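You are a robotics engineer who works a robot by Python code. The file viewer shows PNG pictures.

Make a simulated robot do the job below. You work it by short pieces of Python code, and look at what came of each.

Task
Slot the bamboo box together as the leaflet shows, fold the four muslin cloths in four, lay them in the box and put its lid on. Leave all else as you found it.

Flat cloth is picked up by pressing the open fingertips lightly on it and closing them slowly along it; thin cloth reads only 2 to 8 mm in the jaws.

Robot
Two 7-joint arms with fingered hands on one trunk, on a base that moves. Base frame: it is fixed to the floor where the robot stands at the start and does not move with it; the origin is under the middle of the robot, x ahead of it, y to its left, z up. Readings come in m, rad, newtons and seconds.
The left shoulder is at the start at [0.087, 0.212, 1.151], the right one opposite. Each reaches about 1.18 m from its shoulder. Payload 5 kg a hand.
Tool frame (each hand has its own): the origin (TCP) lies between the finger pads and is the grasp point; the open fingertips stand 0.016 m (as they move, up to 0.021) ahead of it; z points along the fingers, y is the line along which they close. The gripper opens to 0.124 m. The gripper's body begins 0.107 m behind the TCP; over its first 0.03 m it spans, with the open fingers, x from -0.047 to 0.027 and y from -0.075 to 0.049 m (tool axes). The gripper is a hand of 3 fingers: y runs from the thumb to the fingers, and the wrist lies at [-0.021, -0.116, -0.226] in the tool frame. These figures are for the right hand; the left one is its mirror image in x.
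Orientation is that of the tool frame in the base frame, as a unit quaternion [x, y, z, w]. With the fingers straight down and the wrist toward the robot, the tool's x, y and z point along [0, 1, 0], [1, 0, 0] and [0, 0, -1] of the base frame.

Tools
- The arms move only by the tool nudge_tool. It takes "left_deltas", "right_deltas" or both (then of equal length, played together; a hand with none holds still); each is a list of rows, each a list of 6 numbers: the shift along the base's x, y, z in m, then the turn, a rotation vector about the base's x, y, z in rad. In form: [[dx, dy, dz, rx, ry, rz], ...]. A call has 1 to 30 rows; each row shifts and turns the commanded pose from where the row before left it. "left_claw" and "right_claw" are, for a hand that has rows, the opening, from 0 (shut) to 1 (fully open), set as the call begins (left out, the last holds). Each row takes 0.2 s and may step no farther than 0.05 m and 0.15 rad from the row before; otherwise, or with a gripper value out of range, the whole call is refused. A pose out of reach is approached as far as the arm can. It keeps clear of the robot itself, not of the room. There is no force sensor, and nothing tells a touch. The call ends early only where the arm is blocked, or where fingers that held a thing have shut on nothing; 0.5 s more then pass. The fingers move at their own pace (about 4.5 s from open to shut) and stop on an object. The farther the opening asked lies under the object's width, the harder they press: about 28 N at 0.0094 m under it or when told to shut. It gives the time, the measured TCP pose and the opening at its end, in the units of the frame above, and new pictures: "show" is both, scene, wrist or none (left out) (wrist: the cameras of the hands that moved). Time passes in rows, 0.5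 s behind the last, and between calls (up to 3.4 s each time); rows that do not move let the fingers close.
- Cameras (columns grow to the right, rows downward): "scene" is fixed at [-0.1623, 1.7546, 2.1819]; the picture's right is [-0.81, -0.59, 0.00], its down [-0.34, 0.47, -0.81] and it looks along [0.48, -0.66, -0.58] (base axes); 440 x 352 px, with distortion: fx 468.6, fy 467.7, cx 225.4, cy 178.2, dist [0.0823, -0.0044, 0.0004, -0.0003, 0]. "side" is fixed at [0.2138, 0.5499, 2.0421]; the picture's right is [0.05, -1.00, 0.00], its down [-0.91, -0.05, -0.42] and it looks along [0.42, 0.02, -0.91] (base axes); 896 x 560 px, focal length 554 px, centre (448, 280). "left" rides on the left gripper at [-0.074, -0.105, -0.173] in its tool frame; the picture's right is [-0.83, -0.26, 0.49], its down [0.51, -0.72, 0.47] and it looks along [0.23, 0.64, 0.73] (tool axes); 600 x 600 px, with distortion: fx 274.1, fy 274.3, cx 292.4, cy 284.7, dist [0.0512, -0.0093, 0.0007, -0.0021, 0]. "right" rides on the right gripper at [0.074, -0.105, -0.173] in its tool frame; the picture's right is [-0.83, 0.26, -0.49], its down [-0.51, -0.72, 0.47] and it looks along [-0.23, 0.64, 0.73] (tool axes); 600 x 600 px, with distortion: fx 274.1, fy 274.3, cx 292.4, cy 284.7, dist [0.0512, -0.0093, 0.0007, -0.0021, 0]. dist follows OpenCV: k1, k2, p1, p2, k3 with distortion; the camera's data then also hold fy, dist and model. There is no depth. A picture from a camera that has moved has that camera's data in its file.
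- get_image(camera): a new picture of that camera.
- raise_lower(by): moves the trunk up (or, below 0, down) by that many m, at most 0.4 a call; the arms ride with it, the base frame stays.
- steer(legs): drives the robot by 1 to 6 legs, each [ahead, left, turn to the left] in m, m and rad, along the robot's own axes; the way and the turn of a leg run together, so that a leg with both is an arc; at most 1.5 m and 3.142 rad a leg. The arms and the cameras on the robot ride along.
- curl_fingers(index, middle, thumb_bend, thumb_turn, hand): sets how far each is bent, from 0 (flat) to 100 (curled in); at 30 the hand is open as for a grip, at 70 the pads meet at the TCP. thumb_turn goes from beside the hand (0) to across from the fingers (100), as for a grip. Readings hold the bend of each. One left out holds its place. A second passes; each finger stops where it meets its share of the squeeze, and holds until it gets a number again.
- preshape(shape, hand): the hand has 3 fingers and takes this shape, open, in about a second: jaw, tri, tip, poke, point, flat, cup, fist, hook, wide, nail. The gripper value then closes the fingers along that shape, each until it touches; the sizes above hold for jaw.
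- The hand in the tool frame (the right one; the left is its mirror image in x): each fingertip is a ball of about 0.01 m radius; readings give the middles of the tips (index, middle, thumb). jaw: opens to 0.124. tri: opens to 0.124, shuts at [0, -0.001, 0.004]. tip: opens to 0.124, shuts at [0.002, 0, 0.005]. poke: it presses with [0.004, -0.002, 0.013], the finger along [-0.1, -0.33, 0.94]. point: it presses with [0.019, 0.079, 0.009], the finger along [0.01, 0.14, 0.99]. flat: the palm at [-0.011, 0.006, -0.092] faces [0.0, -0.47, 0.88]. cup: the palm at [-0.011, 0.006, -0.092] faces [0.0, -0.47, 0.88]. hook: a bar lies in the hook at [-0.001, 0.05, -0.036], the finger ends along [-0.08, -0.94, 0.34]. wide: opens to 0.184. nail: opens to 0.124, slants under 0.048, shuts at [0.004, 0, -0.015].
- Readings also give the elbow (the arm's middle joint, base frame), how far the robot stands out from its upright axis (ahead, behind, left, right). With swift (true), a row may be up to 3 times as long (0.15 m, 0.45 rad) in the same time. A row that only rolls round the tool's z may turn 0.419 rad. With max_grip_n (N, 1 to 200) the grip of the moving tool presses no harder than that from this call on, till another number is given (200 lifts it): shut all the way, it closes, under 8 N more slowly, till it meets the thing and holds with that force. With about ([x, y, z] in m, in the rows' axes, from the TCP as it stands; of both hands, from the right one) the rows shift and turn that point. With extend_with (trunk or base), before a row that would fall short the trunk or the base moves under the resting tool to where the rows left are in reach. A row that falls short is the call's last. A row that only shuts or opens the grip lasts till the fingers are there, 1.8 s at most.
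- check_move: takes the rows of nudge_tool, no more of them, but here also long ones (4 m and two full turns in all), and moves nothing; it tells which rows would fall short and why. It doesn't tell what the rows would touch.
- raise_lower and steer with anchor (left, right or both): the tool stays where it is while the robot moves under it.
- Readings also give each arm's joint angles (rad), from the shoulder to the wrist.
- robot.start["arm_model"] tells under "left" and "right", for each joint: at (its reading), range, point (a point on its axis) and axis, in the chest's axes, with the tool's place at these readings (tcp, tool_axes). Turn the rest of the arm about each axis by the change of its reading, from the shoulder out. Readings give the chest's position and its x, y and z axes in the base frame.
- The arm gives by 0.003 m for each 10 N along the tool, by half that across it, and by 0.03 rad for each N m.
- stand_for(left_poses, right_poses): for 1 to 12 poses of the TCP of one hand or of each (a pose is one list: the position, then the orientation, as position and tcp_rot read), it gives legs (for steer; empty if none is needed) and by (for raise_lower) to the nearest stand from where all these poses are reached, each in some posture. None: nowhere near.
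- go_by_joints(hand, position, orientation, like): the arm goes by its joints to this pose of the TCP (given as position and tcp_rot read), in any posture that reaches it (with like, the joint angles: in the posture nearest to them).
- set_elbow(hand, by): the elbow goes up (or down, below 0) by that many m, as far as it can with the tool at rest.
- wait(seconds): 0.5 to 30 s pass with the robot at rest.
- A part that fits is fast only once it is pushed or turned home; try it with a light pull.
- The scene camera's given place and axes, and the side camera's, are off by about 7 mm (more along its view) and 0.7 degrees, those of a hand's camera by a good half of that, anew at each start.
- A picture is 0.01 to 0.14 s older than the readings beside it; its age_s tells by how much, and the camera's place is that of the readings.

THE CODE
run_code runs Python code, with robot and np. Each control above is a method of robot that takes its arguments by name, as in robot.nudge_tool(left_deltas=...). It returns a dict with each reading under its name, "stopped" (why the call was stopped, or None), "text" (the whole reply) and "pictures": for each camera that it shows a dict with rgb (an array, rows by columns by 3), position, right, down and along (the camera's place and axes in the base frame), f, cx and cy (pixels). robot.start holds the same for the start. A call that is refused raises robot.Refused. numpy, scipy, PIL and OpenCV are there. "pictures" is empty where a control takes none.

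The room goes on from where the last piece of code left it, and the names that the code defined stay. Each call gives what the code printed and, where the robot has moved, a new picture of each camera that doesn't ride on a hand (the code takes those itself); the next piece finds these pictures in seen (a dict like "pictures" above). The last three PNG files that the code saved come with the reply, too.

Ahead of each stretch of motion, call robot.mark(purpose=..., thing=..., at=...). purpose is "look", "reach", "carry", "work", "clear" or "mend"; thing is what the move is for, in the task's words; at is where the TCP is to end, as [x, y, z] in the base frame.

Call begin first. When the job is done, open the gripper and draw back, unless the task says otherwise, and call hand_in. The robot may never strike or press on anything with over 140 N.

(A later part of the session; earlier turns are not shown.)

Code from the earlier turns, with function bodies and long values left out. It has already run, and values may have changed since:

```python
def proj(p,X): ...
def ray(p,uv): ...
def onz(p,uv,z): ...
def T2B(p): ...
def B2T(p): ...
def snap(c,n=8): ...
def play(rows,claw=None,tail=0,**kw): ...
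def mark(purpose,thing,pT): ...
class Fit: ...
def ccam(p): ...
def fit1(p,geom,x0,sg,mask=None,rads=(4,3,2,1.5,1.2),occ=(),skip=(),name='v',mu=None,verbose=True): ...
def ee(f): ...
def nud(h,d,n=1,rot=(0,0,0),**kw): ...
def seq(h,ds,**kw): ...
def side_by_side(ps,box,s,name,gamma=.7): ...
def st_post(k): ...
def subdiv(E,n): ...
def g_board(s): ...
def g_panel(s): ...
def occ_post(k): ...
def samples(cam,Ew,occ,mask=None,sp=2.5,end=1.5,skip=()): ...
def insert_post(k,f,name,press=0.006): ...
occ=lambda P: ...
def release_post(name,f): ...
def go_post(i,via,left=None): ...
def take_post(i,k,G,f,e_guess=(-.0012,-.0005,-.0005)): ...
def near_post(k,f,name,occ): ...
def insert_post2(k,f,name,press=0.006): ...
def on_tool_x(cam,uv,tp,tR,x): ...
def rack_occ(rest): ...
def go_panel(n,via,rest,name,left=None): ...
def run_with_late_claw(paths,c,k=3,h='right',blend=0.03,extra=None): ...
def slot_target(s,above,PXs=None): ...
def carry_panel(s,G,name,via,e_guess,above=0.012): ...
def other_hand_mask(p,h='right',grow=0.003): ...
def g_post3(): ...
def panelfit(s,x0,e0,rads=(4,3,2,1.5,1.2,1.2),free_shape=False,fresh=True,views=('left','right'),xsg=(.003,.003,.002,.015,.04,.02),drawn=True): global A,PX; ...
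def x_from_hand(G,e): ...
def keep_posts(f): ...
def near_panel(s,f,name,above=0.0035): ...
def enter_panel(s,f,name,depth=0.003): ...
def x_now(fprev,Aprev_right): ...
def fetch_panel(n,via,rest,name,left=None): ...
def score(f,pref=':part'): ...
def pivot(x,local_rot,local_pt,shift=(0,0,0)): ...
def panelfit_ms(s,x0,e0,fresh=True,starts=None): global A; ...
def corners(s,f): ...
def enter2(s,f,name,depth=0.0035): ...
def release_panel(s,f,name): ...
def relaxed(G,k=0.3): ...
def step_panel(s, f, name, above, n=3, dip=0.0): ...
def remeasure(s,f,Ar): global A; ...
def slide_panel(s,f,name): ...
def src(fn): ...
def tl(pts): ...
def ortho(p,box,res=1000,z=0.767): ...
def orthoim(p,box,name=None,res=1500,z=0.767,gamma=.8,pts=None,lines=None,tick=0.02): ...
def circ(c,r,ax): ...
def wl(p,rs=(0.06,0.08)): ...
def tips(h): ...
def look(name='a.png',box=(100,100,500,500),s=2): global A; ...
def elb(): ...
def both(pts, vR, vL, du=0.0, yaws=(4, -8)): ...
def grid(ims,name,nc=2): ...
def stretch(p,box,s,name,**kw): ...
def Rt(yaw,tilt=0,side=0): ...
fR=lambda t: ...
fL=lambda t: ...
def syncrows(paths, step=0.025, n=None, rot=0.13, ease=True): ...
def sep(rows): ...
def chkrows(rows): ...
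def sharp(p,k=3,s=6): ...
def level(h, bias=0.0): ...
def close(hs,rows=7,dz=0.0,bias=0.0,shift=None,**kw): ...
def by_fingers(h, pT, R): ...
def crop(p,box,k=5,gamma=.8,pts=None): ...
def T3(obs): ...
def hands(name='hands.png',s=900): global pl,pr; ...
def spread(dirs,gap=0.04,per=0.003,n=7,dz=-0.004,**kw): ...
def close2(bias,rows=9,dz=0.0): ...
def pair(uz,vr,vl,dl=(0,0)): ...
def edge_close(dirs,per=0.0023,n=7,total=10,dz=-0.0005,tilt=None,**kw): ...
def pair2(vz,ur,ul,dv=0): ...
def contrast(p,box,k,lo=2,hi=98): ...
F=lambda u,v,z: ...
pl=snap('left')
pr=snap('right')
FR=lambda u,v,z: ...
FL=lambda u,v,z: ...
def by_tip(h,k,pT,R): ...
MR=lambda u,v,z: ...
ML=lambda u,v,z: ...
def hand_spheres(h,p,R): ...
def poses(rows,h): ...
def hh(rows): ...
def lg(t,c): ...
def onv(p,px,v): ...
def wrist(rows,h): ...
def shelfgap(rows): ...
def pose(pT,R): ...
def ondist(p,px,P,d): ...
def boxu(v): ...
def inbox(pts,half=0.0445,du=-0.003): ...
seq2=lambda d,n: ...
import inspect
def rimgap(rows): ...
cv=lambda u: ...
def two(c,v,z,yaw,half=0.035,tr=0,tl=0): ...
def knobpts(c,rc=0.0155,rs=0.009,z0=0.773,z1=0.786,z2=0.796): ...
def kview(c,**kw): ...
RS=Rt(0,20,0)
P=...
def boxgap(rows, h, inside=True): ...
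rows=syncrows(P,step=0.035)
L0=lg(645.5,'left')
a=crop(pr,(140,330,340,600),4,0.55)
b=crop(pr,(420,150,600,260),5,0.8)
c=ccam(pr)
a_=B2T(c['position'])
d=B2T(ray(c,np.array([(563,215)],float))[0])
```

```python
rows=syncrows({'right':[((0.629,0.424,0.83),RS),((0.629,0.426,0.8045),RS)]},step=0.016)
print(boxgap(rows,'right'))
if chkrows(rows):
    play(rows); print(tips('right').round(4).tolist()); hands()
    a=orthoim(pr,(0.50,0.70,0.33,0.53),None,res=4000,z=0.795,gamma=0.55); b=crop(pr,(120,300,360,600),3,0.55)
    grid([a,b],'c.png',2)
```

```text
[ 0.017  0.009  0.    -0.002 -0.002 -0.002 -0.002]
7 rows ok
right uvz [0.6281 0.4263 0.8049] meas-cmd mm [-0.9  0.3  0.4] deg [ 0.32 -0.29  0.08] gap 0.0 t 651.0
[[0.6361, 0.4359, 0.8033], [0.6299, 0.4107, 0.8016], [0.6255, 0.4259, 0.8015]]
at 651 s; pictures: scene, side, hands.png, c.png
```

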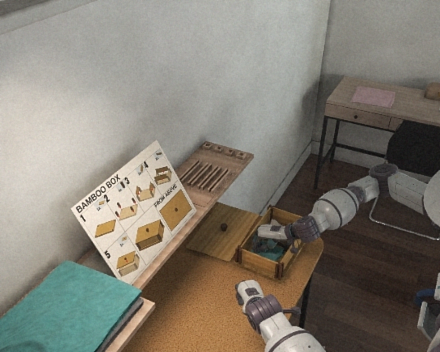

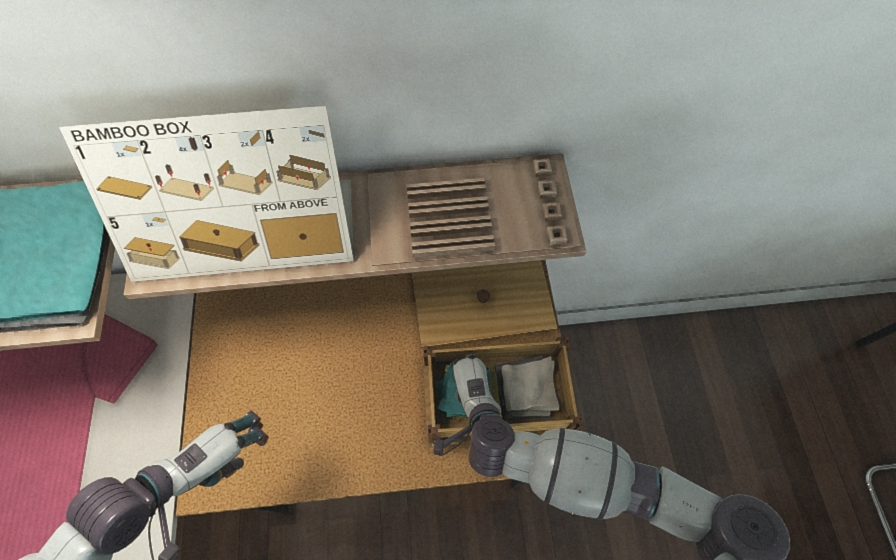

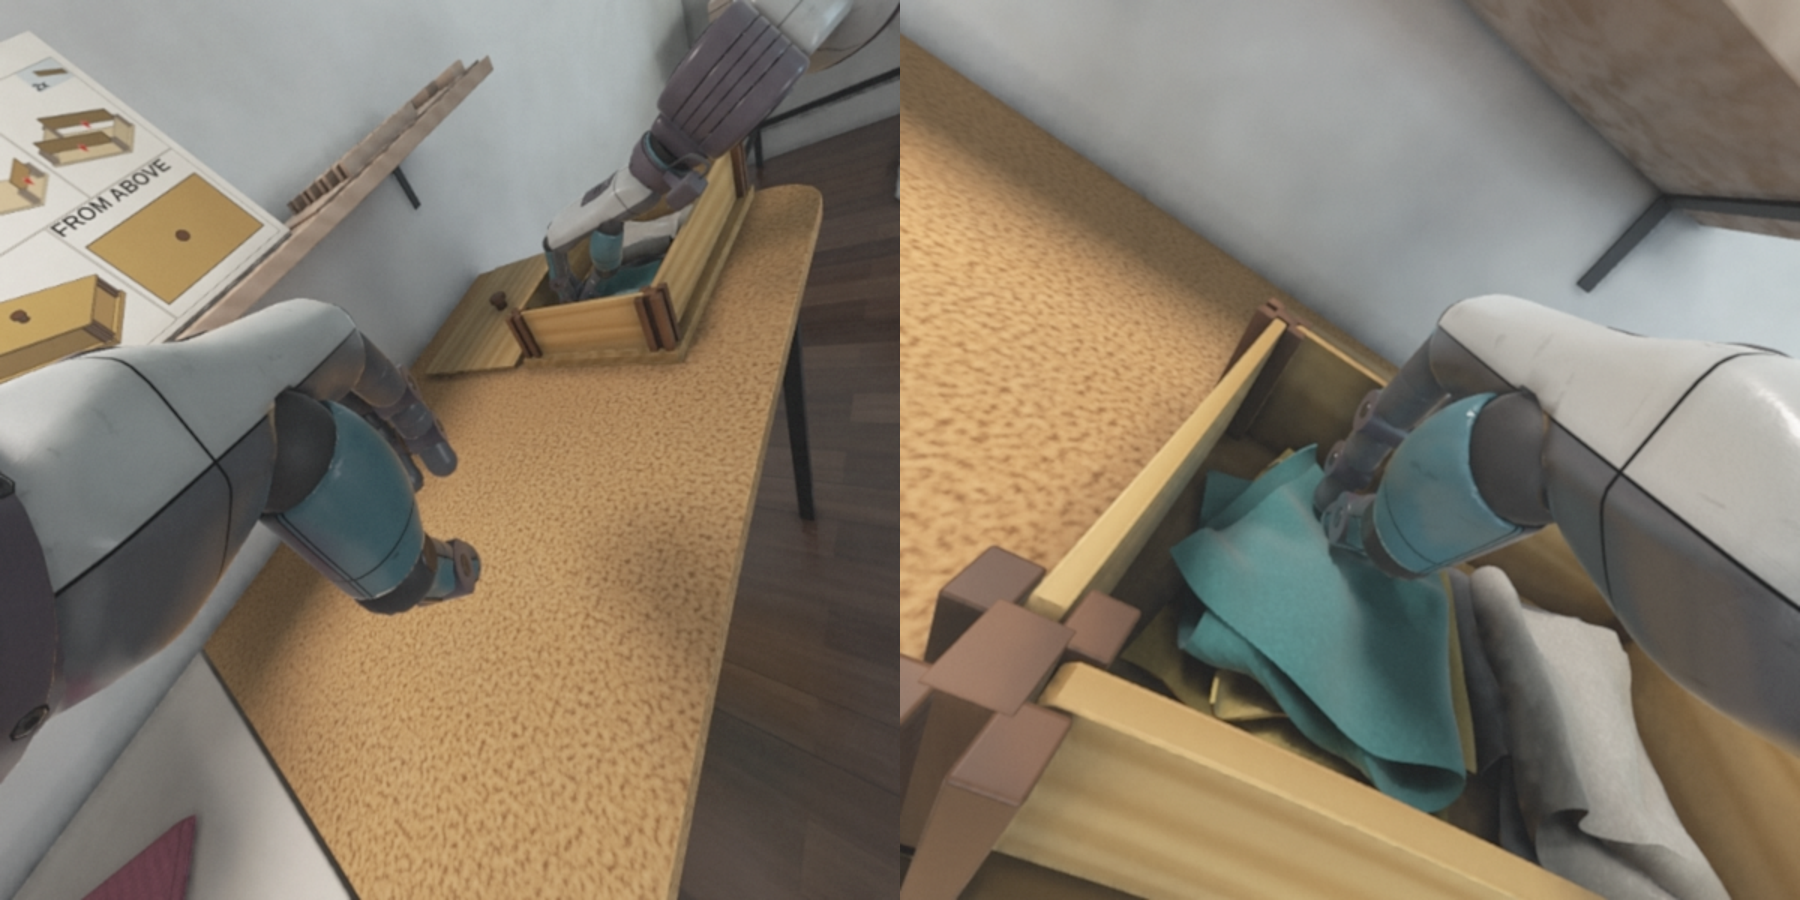

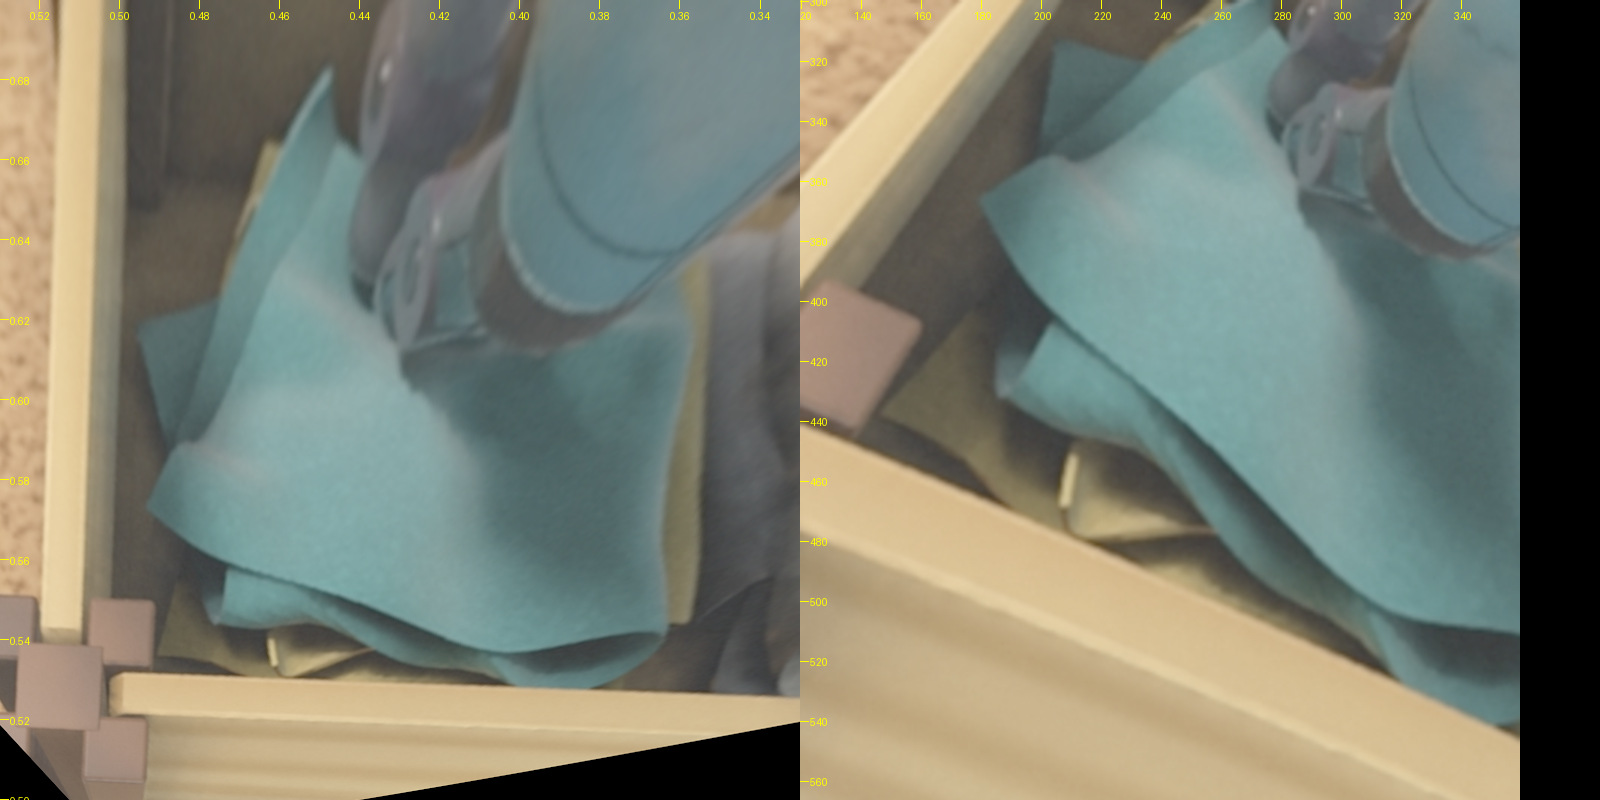

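```python
seq('right',[(0,0.001,-0.002),(-0.0005,0.004,0),(-0.001,0.005,0),(-0.001,0.005,0),(-0.001,0.005,0),(-0.0005,0.004,0),(0,0.002,0)])
print(tips('right').round(4).tolist()); hands()
a=orthoim(pr,(0.50,0.70,0.33,0.53),None,res=4000,z=0.795,gamma=0.55); b=crop(pr,(120,280,400,600),2.5 if False else 3,0.55)
grid([a,b],'c.png',2)
```

```text
right uvz [0.6249 0.4523 0.8033] meas-cmd mm [-0.1  0.3  0.8] deg [ 0.17 -0.29 -0.02] gap 0.0 t 652.8
[[0.6326, 0.4626, 0.8014], [0.6263, 0.4376, 0.7997], [0.6226, 0.4517, 0.8]]
at 654 s; pictures: scene, side, hands.png, c.png
```

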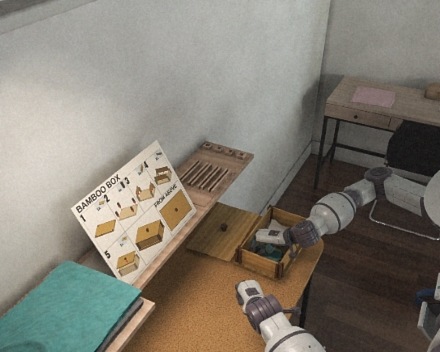

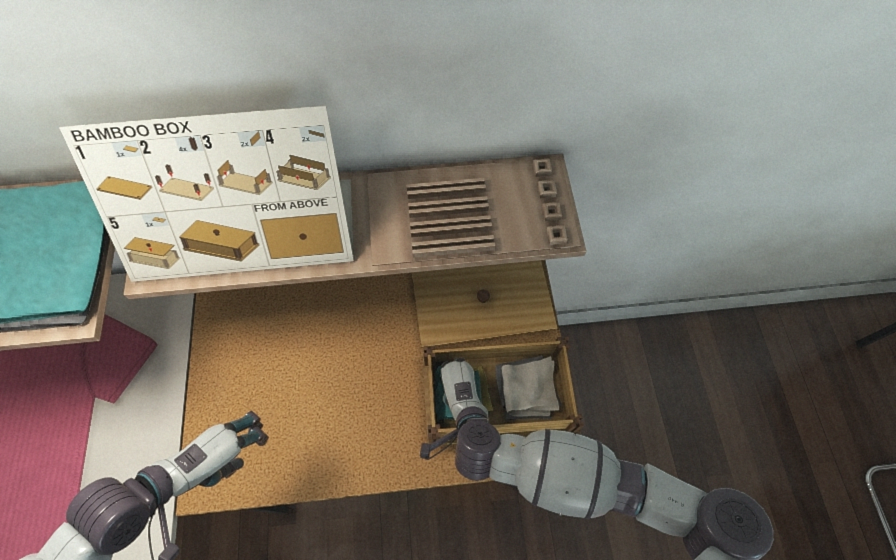

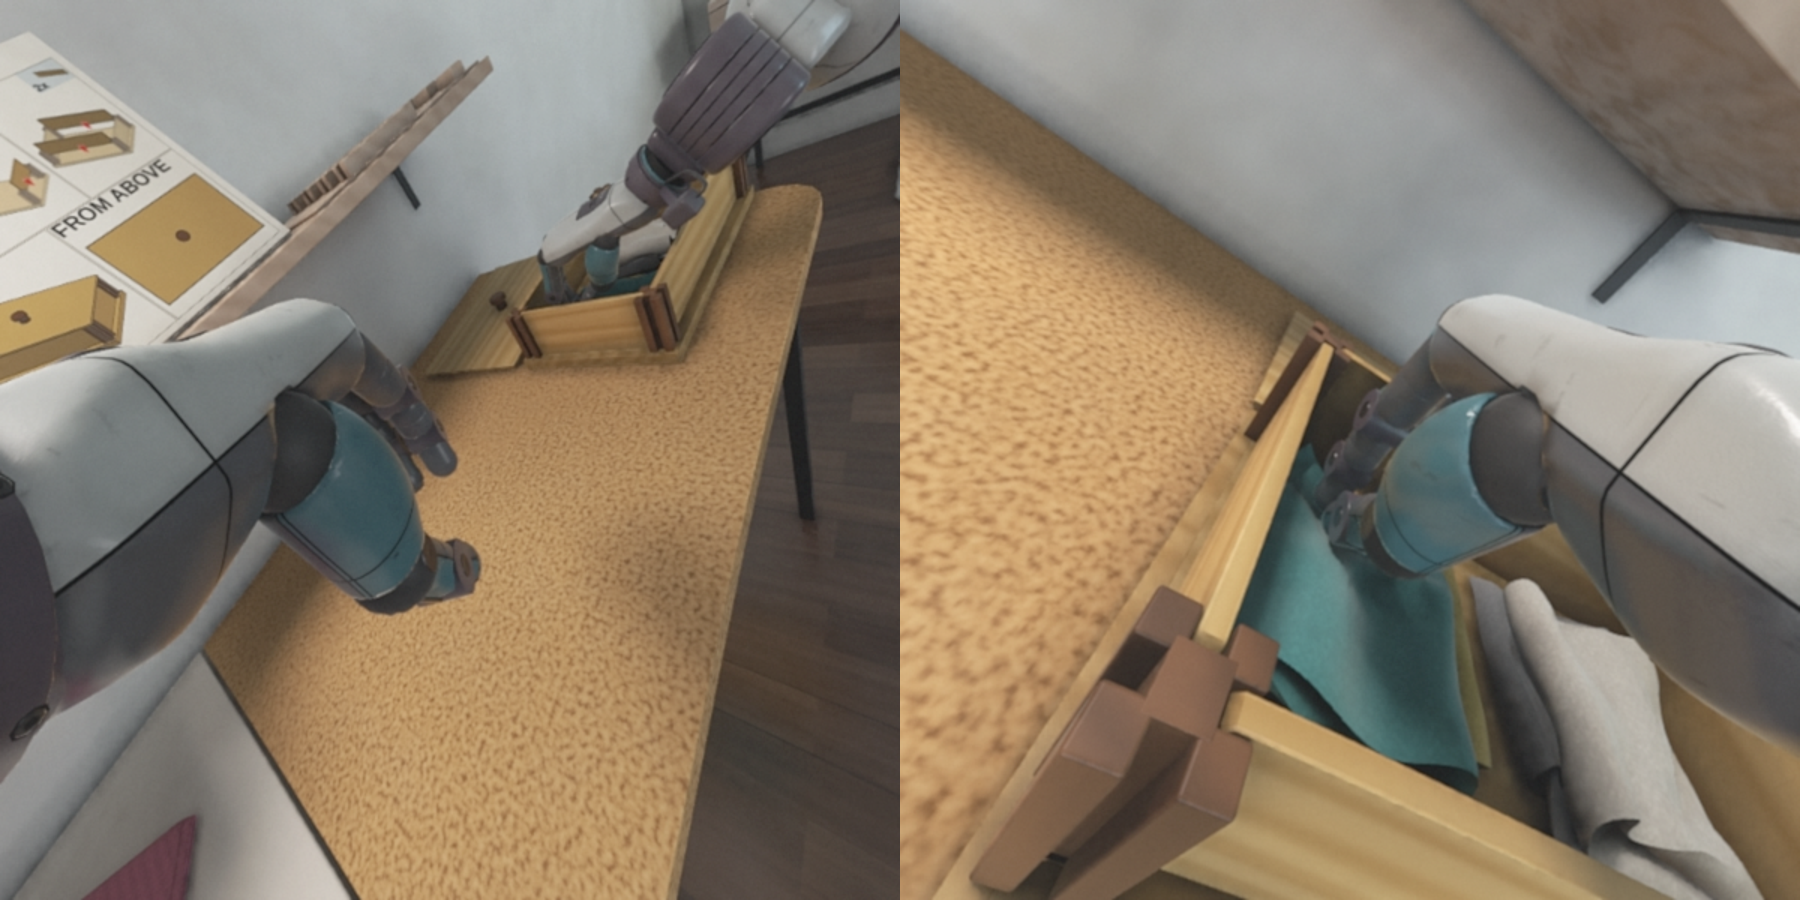

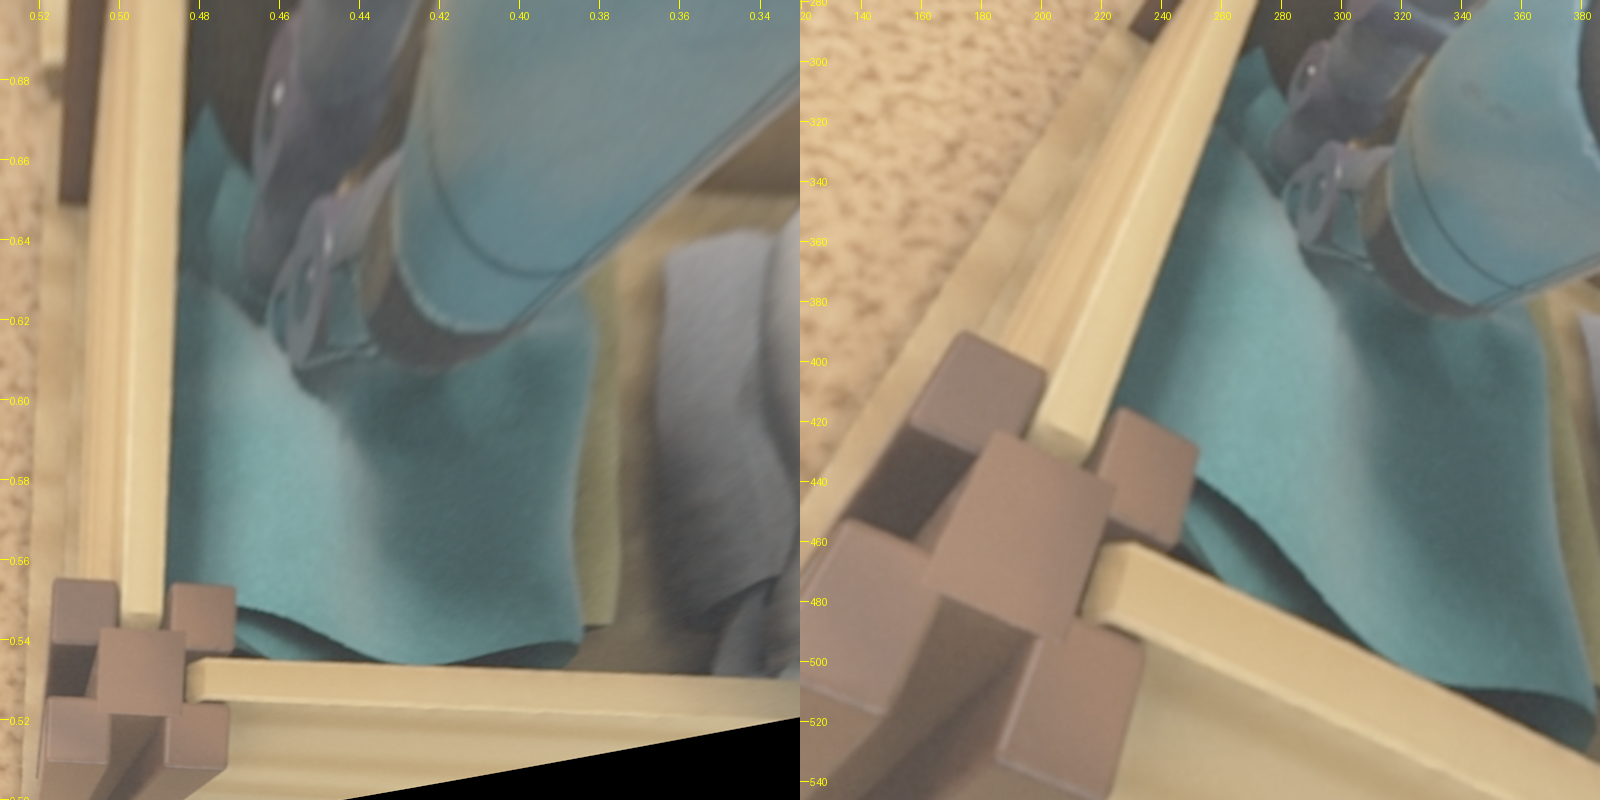

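```python
ps=snap('side'); pc=snap('scene')
b=orthoim(ps,(0.48,0.70,0.30,0.53),None,res=3600,z=0.80,gamma=0.5)
c=crop(pc,(232,205,312,285),10,0.6)
grid([b,c],'c.png',2)
```

```text
at 654 s; pictures: c.png
```

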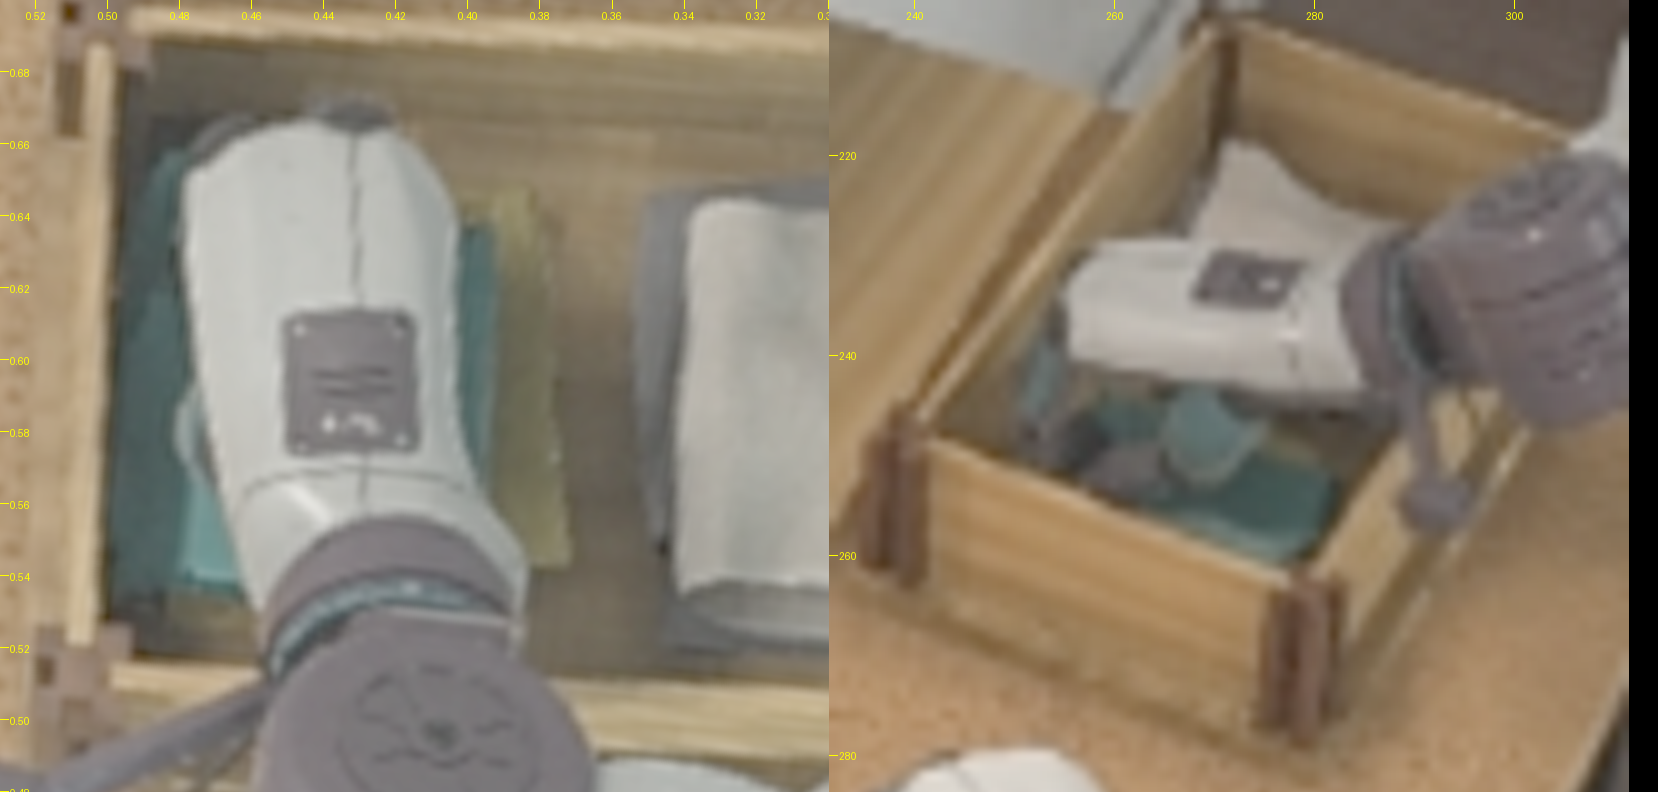

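```python
seq('right',[(0,-0.003,0),(0.001,-0.005,0),(0.001,-0.005,0),(0,-0.003,0),(0,0,0.004),(0,0,0.012),(0,-0.001,0.02),(0,-0.003,0.024),(0.002,-0.006,0.02)])
hands()
a=orthoim(pr,(0.48,0.70,0.30,0.53),None,res=3600,z=0.80,gamma=0.55); b=crop(pr,(130,320,370,600),3,0.55)
grid([a,b],'c.png',2)
```

```text
right uvz [0.6285 0.426  0.8833] meas-cmd mm [-0.5 -0.   0.8] deg [0.18 0.04 0.06] gap 0.0 t 655.8
at 656 s; pictures: scene, side, hands.png, c.png
```

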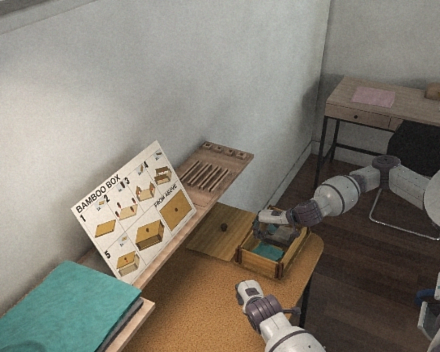

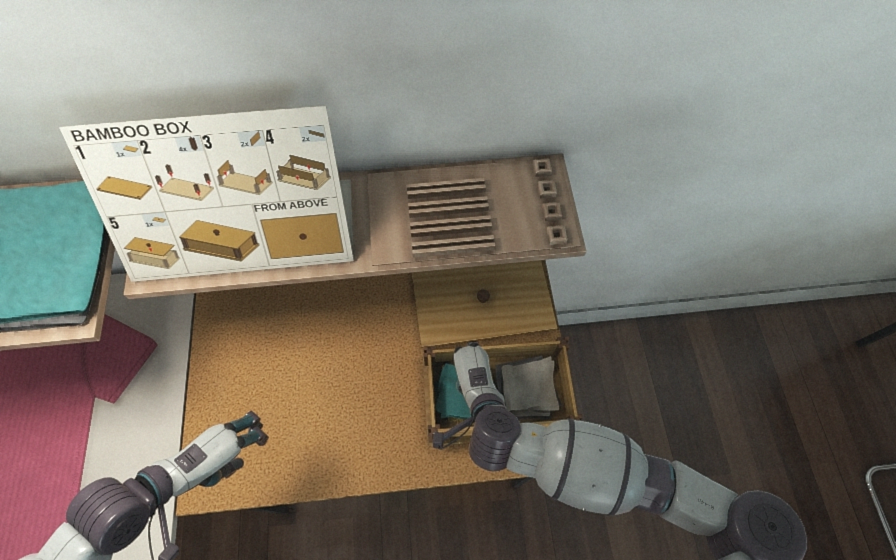

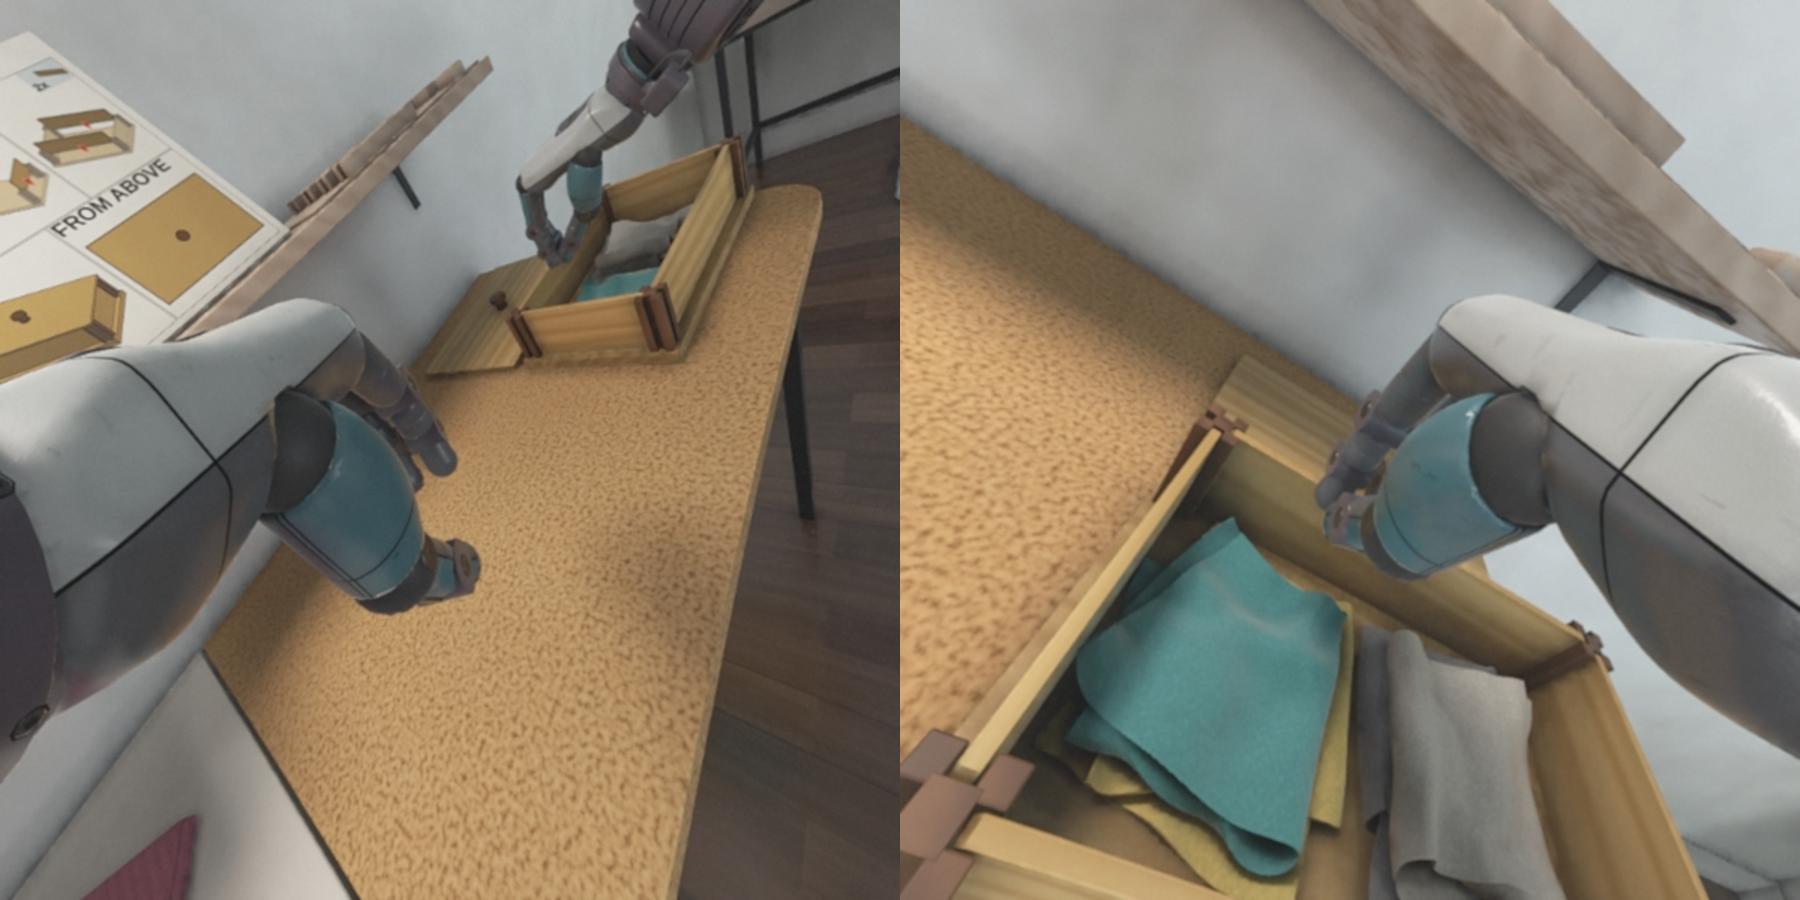

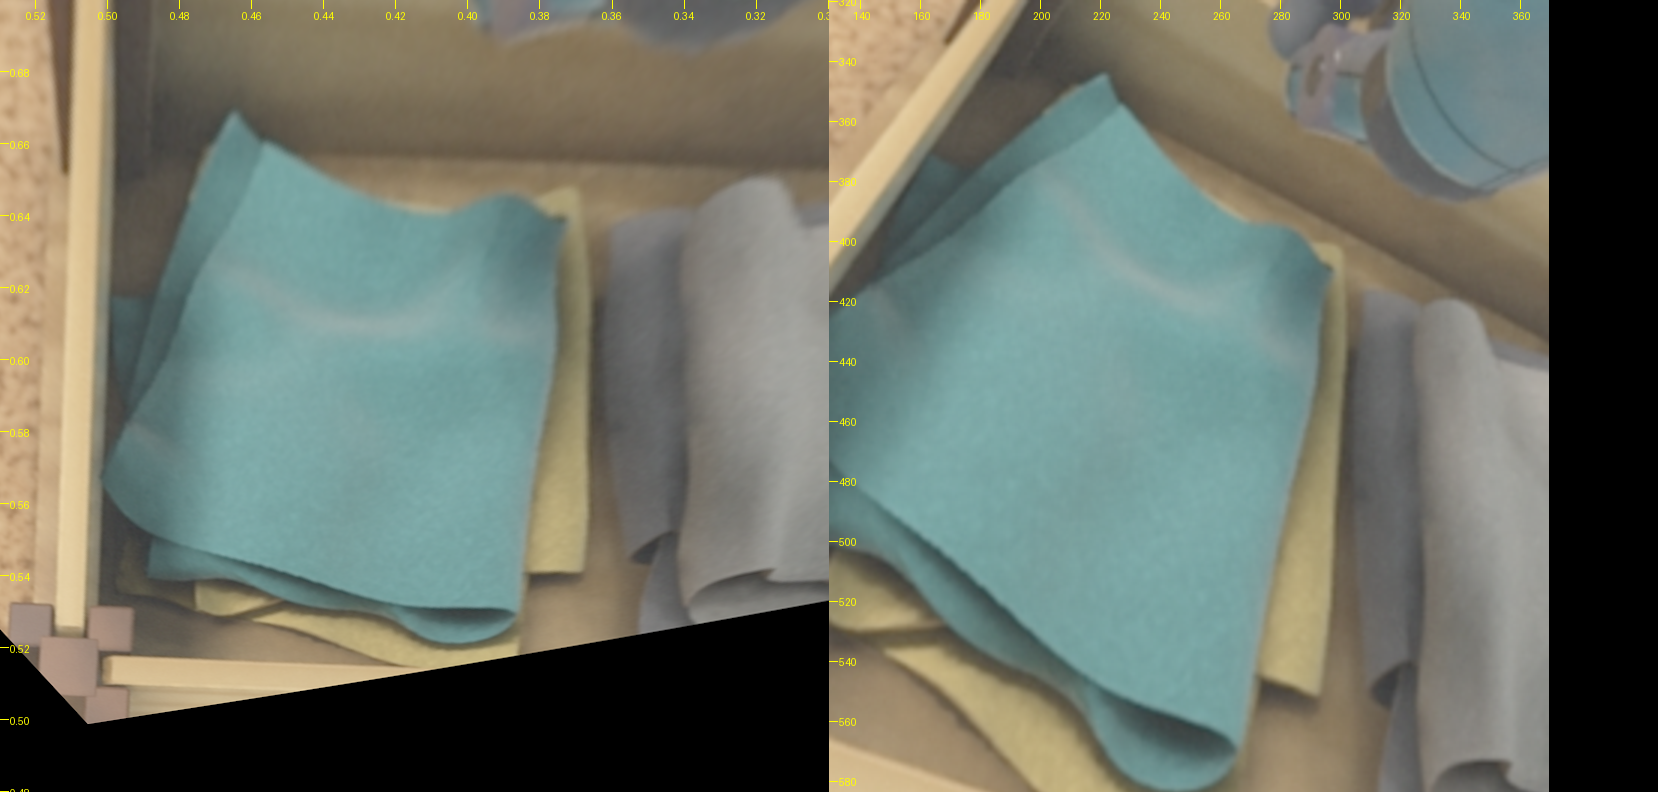

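```python
mark('reach','lid',(0.829,0.355,0.788))
RK=Rt(2,6,0)
P={'right':[((0.70,0.395,0.893),Rt(1,16,0)),((0.775,0.366,0.880),Rt(2,10,0)),((0.826,0.356,0.832),RK)]}
rows=syncrows(P,step=0.03)
def shelfall(rows,h='right'):
    o=[]
    for p,R in poses(rows,h):
        Q,r=hand_spheres(h,p,R); Q=np.array([B2T(q) for q in Q]); lo=np.array([0.775,0.177,1.07]); hi=np.array([1.01,1.08,1.4])
        o.append((np.linalg.norm(np.maximum(0,np.maximum(lo-Q,Q-hi)),axis=1)-r).min())
    return np.round(o,3)
print(boxgap(rows,'right'),shelfall(rows))
if chkrows(rows) and boxgap(rows,'right').min()>0.005 and shelfall(rows).min()>0.015:
    play(rows,claw={'right':0.054/0.124}); elb(); hands(); print(tips('right').round(4).tolist())
```

```text
[0.023 0.025 0.03  0.032 0.031 0.039 0.053 0.066 0.072 0.073] [0.143 0.123 0.098 0.076 0.059 0.05  0.041 0.038 0.037 0.035]
10 rows ok
right uvz [0.8261 0.3559 0.8315] meas-cmd mm [ 0.1 -0.1 -0.5] deg [0.31 0.04 0.03] gap 0.054 t 658.2
elbows [0.0024 1.2325 1.16  ] [0.314  0.093  1.0719]
[[0.8624, 0.3667, 0.8304], [0.8641, 0.3413, 0.8305], [0.7889, 0.3545, 0.8239]]
at 658 s; pictures: scene, side, hands.png
```

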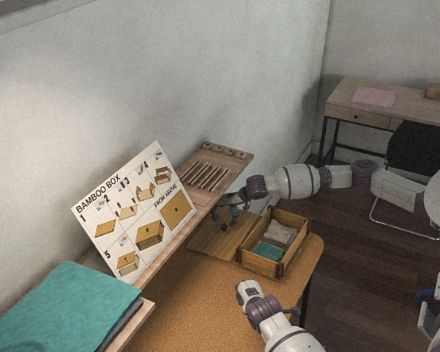

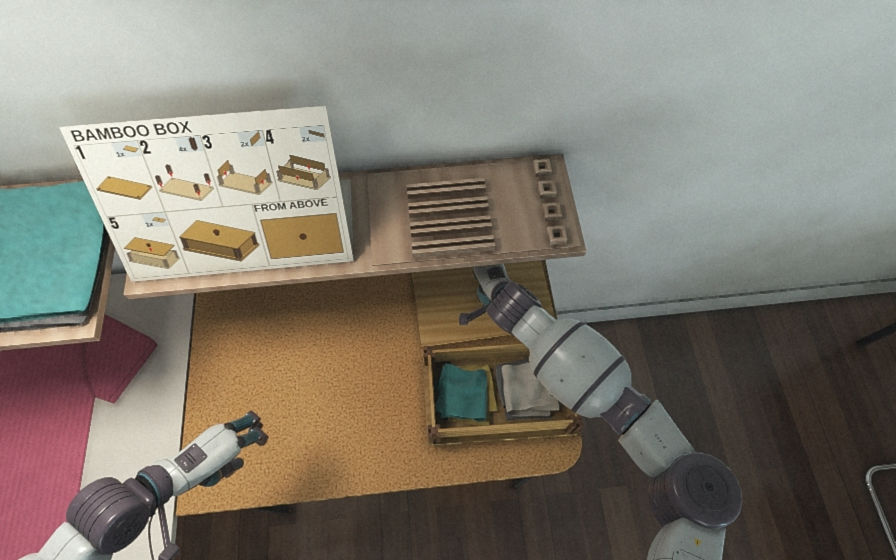

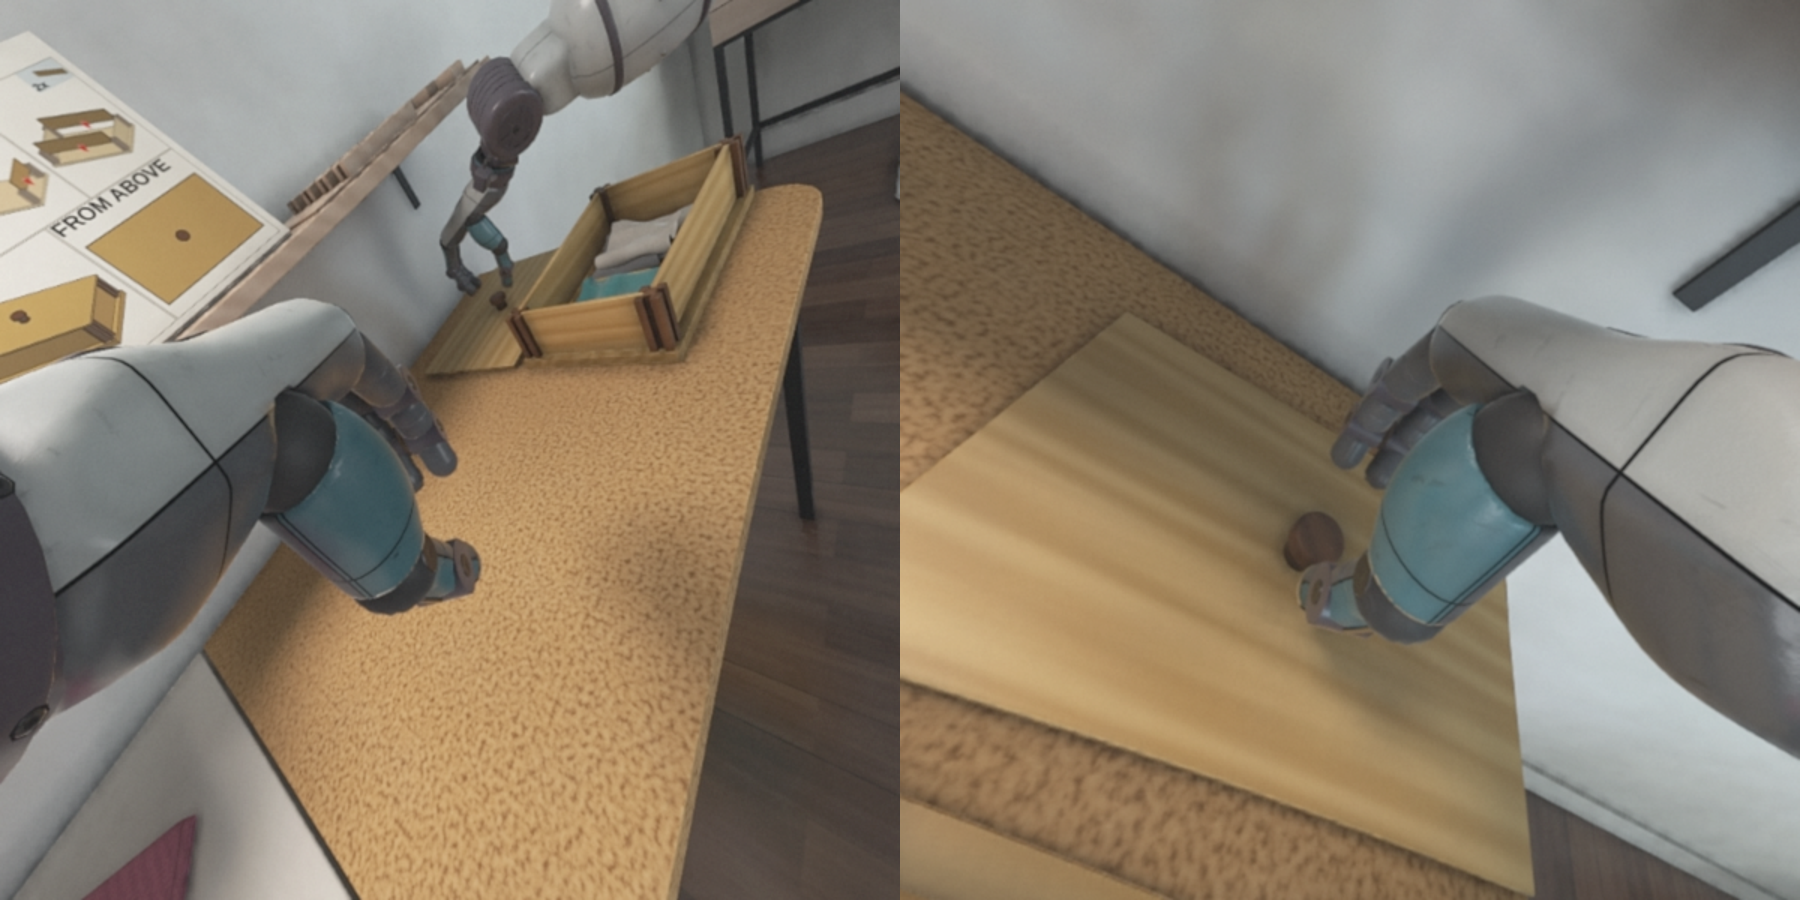

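```python
ps=snap('side')
lid0=np.array([(0.732,0.182),(0.936,0.19),(0.925,0.525),(0.7215,0.516),(0.732,0.182)])
a=orthoim(pr,(0.69,0.96,0.16,0.55),None,res=2400,z=0.773,gamma=0.8,lines=[lid0])
b=orthoim(ps,(0.47,0.74,0.16,0.55),None,res=2400,z=0.80,gamma=0.55)
views=[pr]
cc=ccam(pr); Q=proj(cc,np.array([T2B(x) for x in knobpts((0.829,0.355),rc=0.016,rs=0.0105,z1=0.787,z2=0.797)]))
c=crop(pr,(240,325,320,405),8,0.6,pts=Q)
grid([a,b,c],'c.png',2)
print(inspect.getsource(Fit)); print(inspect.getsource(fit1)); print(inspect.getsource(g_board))
```

```text
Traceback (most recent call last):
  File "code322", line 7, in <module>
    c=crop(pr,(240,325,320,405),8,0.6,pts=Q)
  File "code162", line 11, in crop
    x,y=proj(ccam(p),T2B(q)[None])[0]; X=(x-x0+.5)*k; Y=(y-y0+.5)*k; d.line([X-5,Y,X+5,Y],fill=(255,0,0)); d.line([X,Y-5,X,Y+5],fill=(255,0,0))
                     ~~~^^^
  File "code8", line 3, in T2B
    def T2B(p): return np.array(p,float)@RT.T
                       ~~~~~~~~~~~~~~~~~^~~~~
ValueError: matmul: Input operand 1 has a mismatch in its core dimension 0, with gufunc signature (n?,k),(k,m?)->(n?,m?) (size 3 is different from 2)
at 658 s; pictures: none, as the robot has not moved
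```

```python
c=crop(pr,(240,325,320,405),8,0.6,pts=knobpts((0.829,0.355),rc=0.016,rs=0.0105,z1=0.787,z2=0.797)[24:])
grid([a,b,c],'c.png',2)
```

```text
[('__init__', '    def __init__(s): s.P={};s.mu={};s.sg={};s.T=[];s.extra=[]\n'), ('par', '    def par(s,n,v,sg,mu=None): v=np.array(v,float); s.P[n]=v.copy(); s.mu[n]=v.copy() if mu is None else np.array(mu,float); s.sg[n]=np.ones(len(v))*sg\n'), ('term', '    def term(s,name,camf,edgef,occf,mask=None,skip=(),sig=0.6): s.T.append(dict(name=name,camf=camf,edgef=edgef,occf=occf,mask=mask,skip=skip,sig=sig))\n'), ('_r', "    def _r(s,t,P):\n        I,F,uv,nr,w=t['m']; E=t['edgef'](P); X=E[I,0]+(E[I,1]-E[I,0])*F[:,None]\n        return ((fproj(t['camf'](P),X)-uv)*nr).sum(1)\n"), ('run', '    def run(s,rads=(4,3,2,1.5,1.5),verbose=True):\n        names=list(s.P); off=np.cumsum([0]+[len(s.P[n]) for n in names]); N=off[-1]; ix={n:off[i] for i,n in enumerate(names)}\n        class Tr(dict):\n            def __getitem__(d,k): d.used.add(k); return dict.__getitem__(d,k)\n        for rad in rads:\n            for t in s.T:\n                Pt=Tr(s.P); Pt.used=set(); cam=t[\'camf\'](Pt); E=t[\'edgef\'](Pt); t[\'dep\']=set(Pt.used)\n                I,F=samples(cam,E,t[\'occf\'](s.P),t[\'mask\'],skip=t[\'skip\'])\n                t[\'m\']=measure(cam,E,I,F,rad) if len(I) else (I,F,np.zeros((0,2)),np.zeros((0,2)),np.zeros(0))\n            Js=[]\n            for t in s.T:\n                r0=s._r(t,s.P); J=np.zeros((len(r0),N))\n                if len(r0):\n                  for n in t[\'dep\']:\n                    for k in range(len(s.P[n])):\n                        if s.sg[n][k]<1e-7: continue\n                        Q=dict(s.P); v=s.P[n].copy(); v[k]+=1e-5; Q[n]=v; J[:,ix[n]+k]=(s._r(t,Q)-r0)/1e-5\n                Js.append((r0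,J,t[\'m\'][4]/t[\'sig\'],rad))\n            for f in s.extra:\n                r0=f(s.P); J=np.zeros((len(r0),N))\n                for n in names:\n                    for k in range(len(s.P[n])):\n                        if s.sg[n][k]<1e-7: continue\n                        Q=dict(s.P); v=s.P[n].copy(); v[k]+=1e-5; Q[n]=v; J[:,ix[n]+k]=(f(Q)-r0)/1e-5\n                Js.append((r0,J,np.ones(len(r0)),None))\n            sg=np.concatenate([s.sg[n] for n in names]); e0=np.concatenate([s.P[n]-s.mu[n] for n in names]); dx=np.zeros(N)\n            for it in range(8):\n                A=np.diag(1/sg**2); b=-e0/sg**2\n                for r0,J,w,rr in Js:\n                    r=r0+J@dx; ww=w**2*(1/(1+(r/(0.25*rr*(3 if it==0 else 1)))**2) if rr else 1)\n                    A=A+J.T@(J*ww[:,None]); b=b-J.T@(ww*r0)\n                dx=np.linalg.solve(A*np.outer(sg,sg),b*sg)*sg\n            for n in names: s.P[n]=s.P[n]+dx[ix[n]:ix[n]+len(s.P[n])]\n        C=np.linalg.inv(A*np.outer(sg,sg))*np.outer(sg,sg); s.sd={n:np.sqrt(np.diag(C))[ix[n]:ix[n]+len(s.P[n])] for n in names}; s.C=C; s.ix=ix\n        if verbose:\n            print(\' | \'.join(f"{t[\'name\']} n{len(t[\'m\'][0])} {np.median(np.abs(s._r(t,s.P))) if len(t[\'m\'][0]) else 0:.2f}" for t in s.T))\n'), ('draw', "    def draw(s,pref,box,sc,name,gamma=.8):\n        pts=[];cam=None;mp=[]\n        for t in s.T:\n            if not t['name'].startswith(pref): continue\n            cam=t['camf'](s.P); E=t['edgef'](s.P); I,F=samples(cam,E,t['occf'](s.P),t['mask'],sp=1.0,end=0.1,skip=t['skip'])\n            if len(I): pts.append(fproj(cam,E[I,0]+(E[I,1]-E[I,0])*F[:,None]))\n        im=zoom(cam,box,sc,name,gamma=gamma); d=ImageDraw.Draw(im)\n        for u,v in np.concatenate(pts):\n            X,Y=(u-box[0]+.5)*sc,(v-box[1]+.5)*sc;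 d.ellipse([X-1,Y-1,X+1,Y+1],fill=(0,255,0))\n        im.save(name)\n")]
at 658 s; pictures: c.png
```

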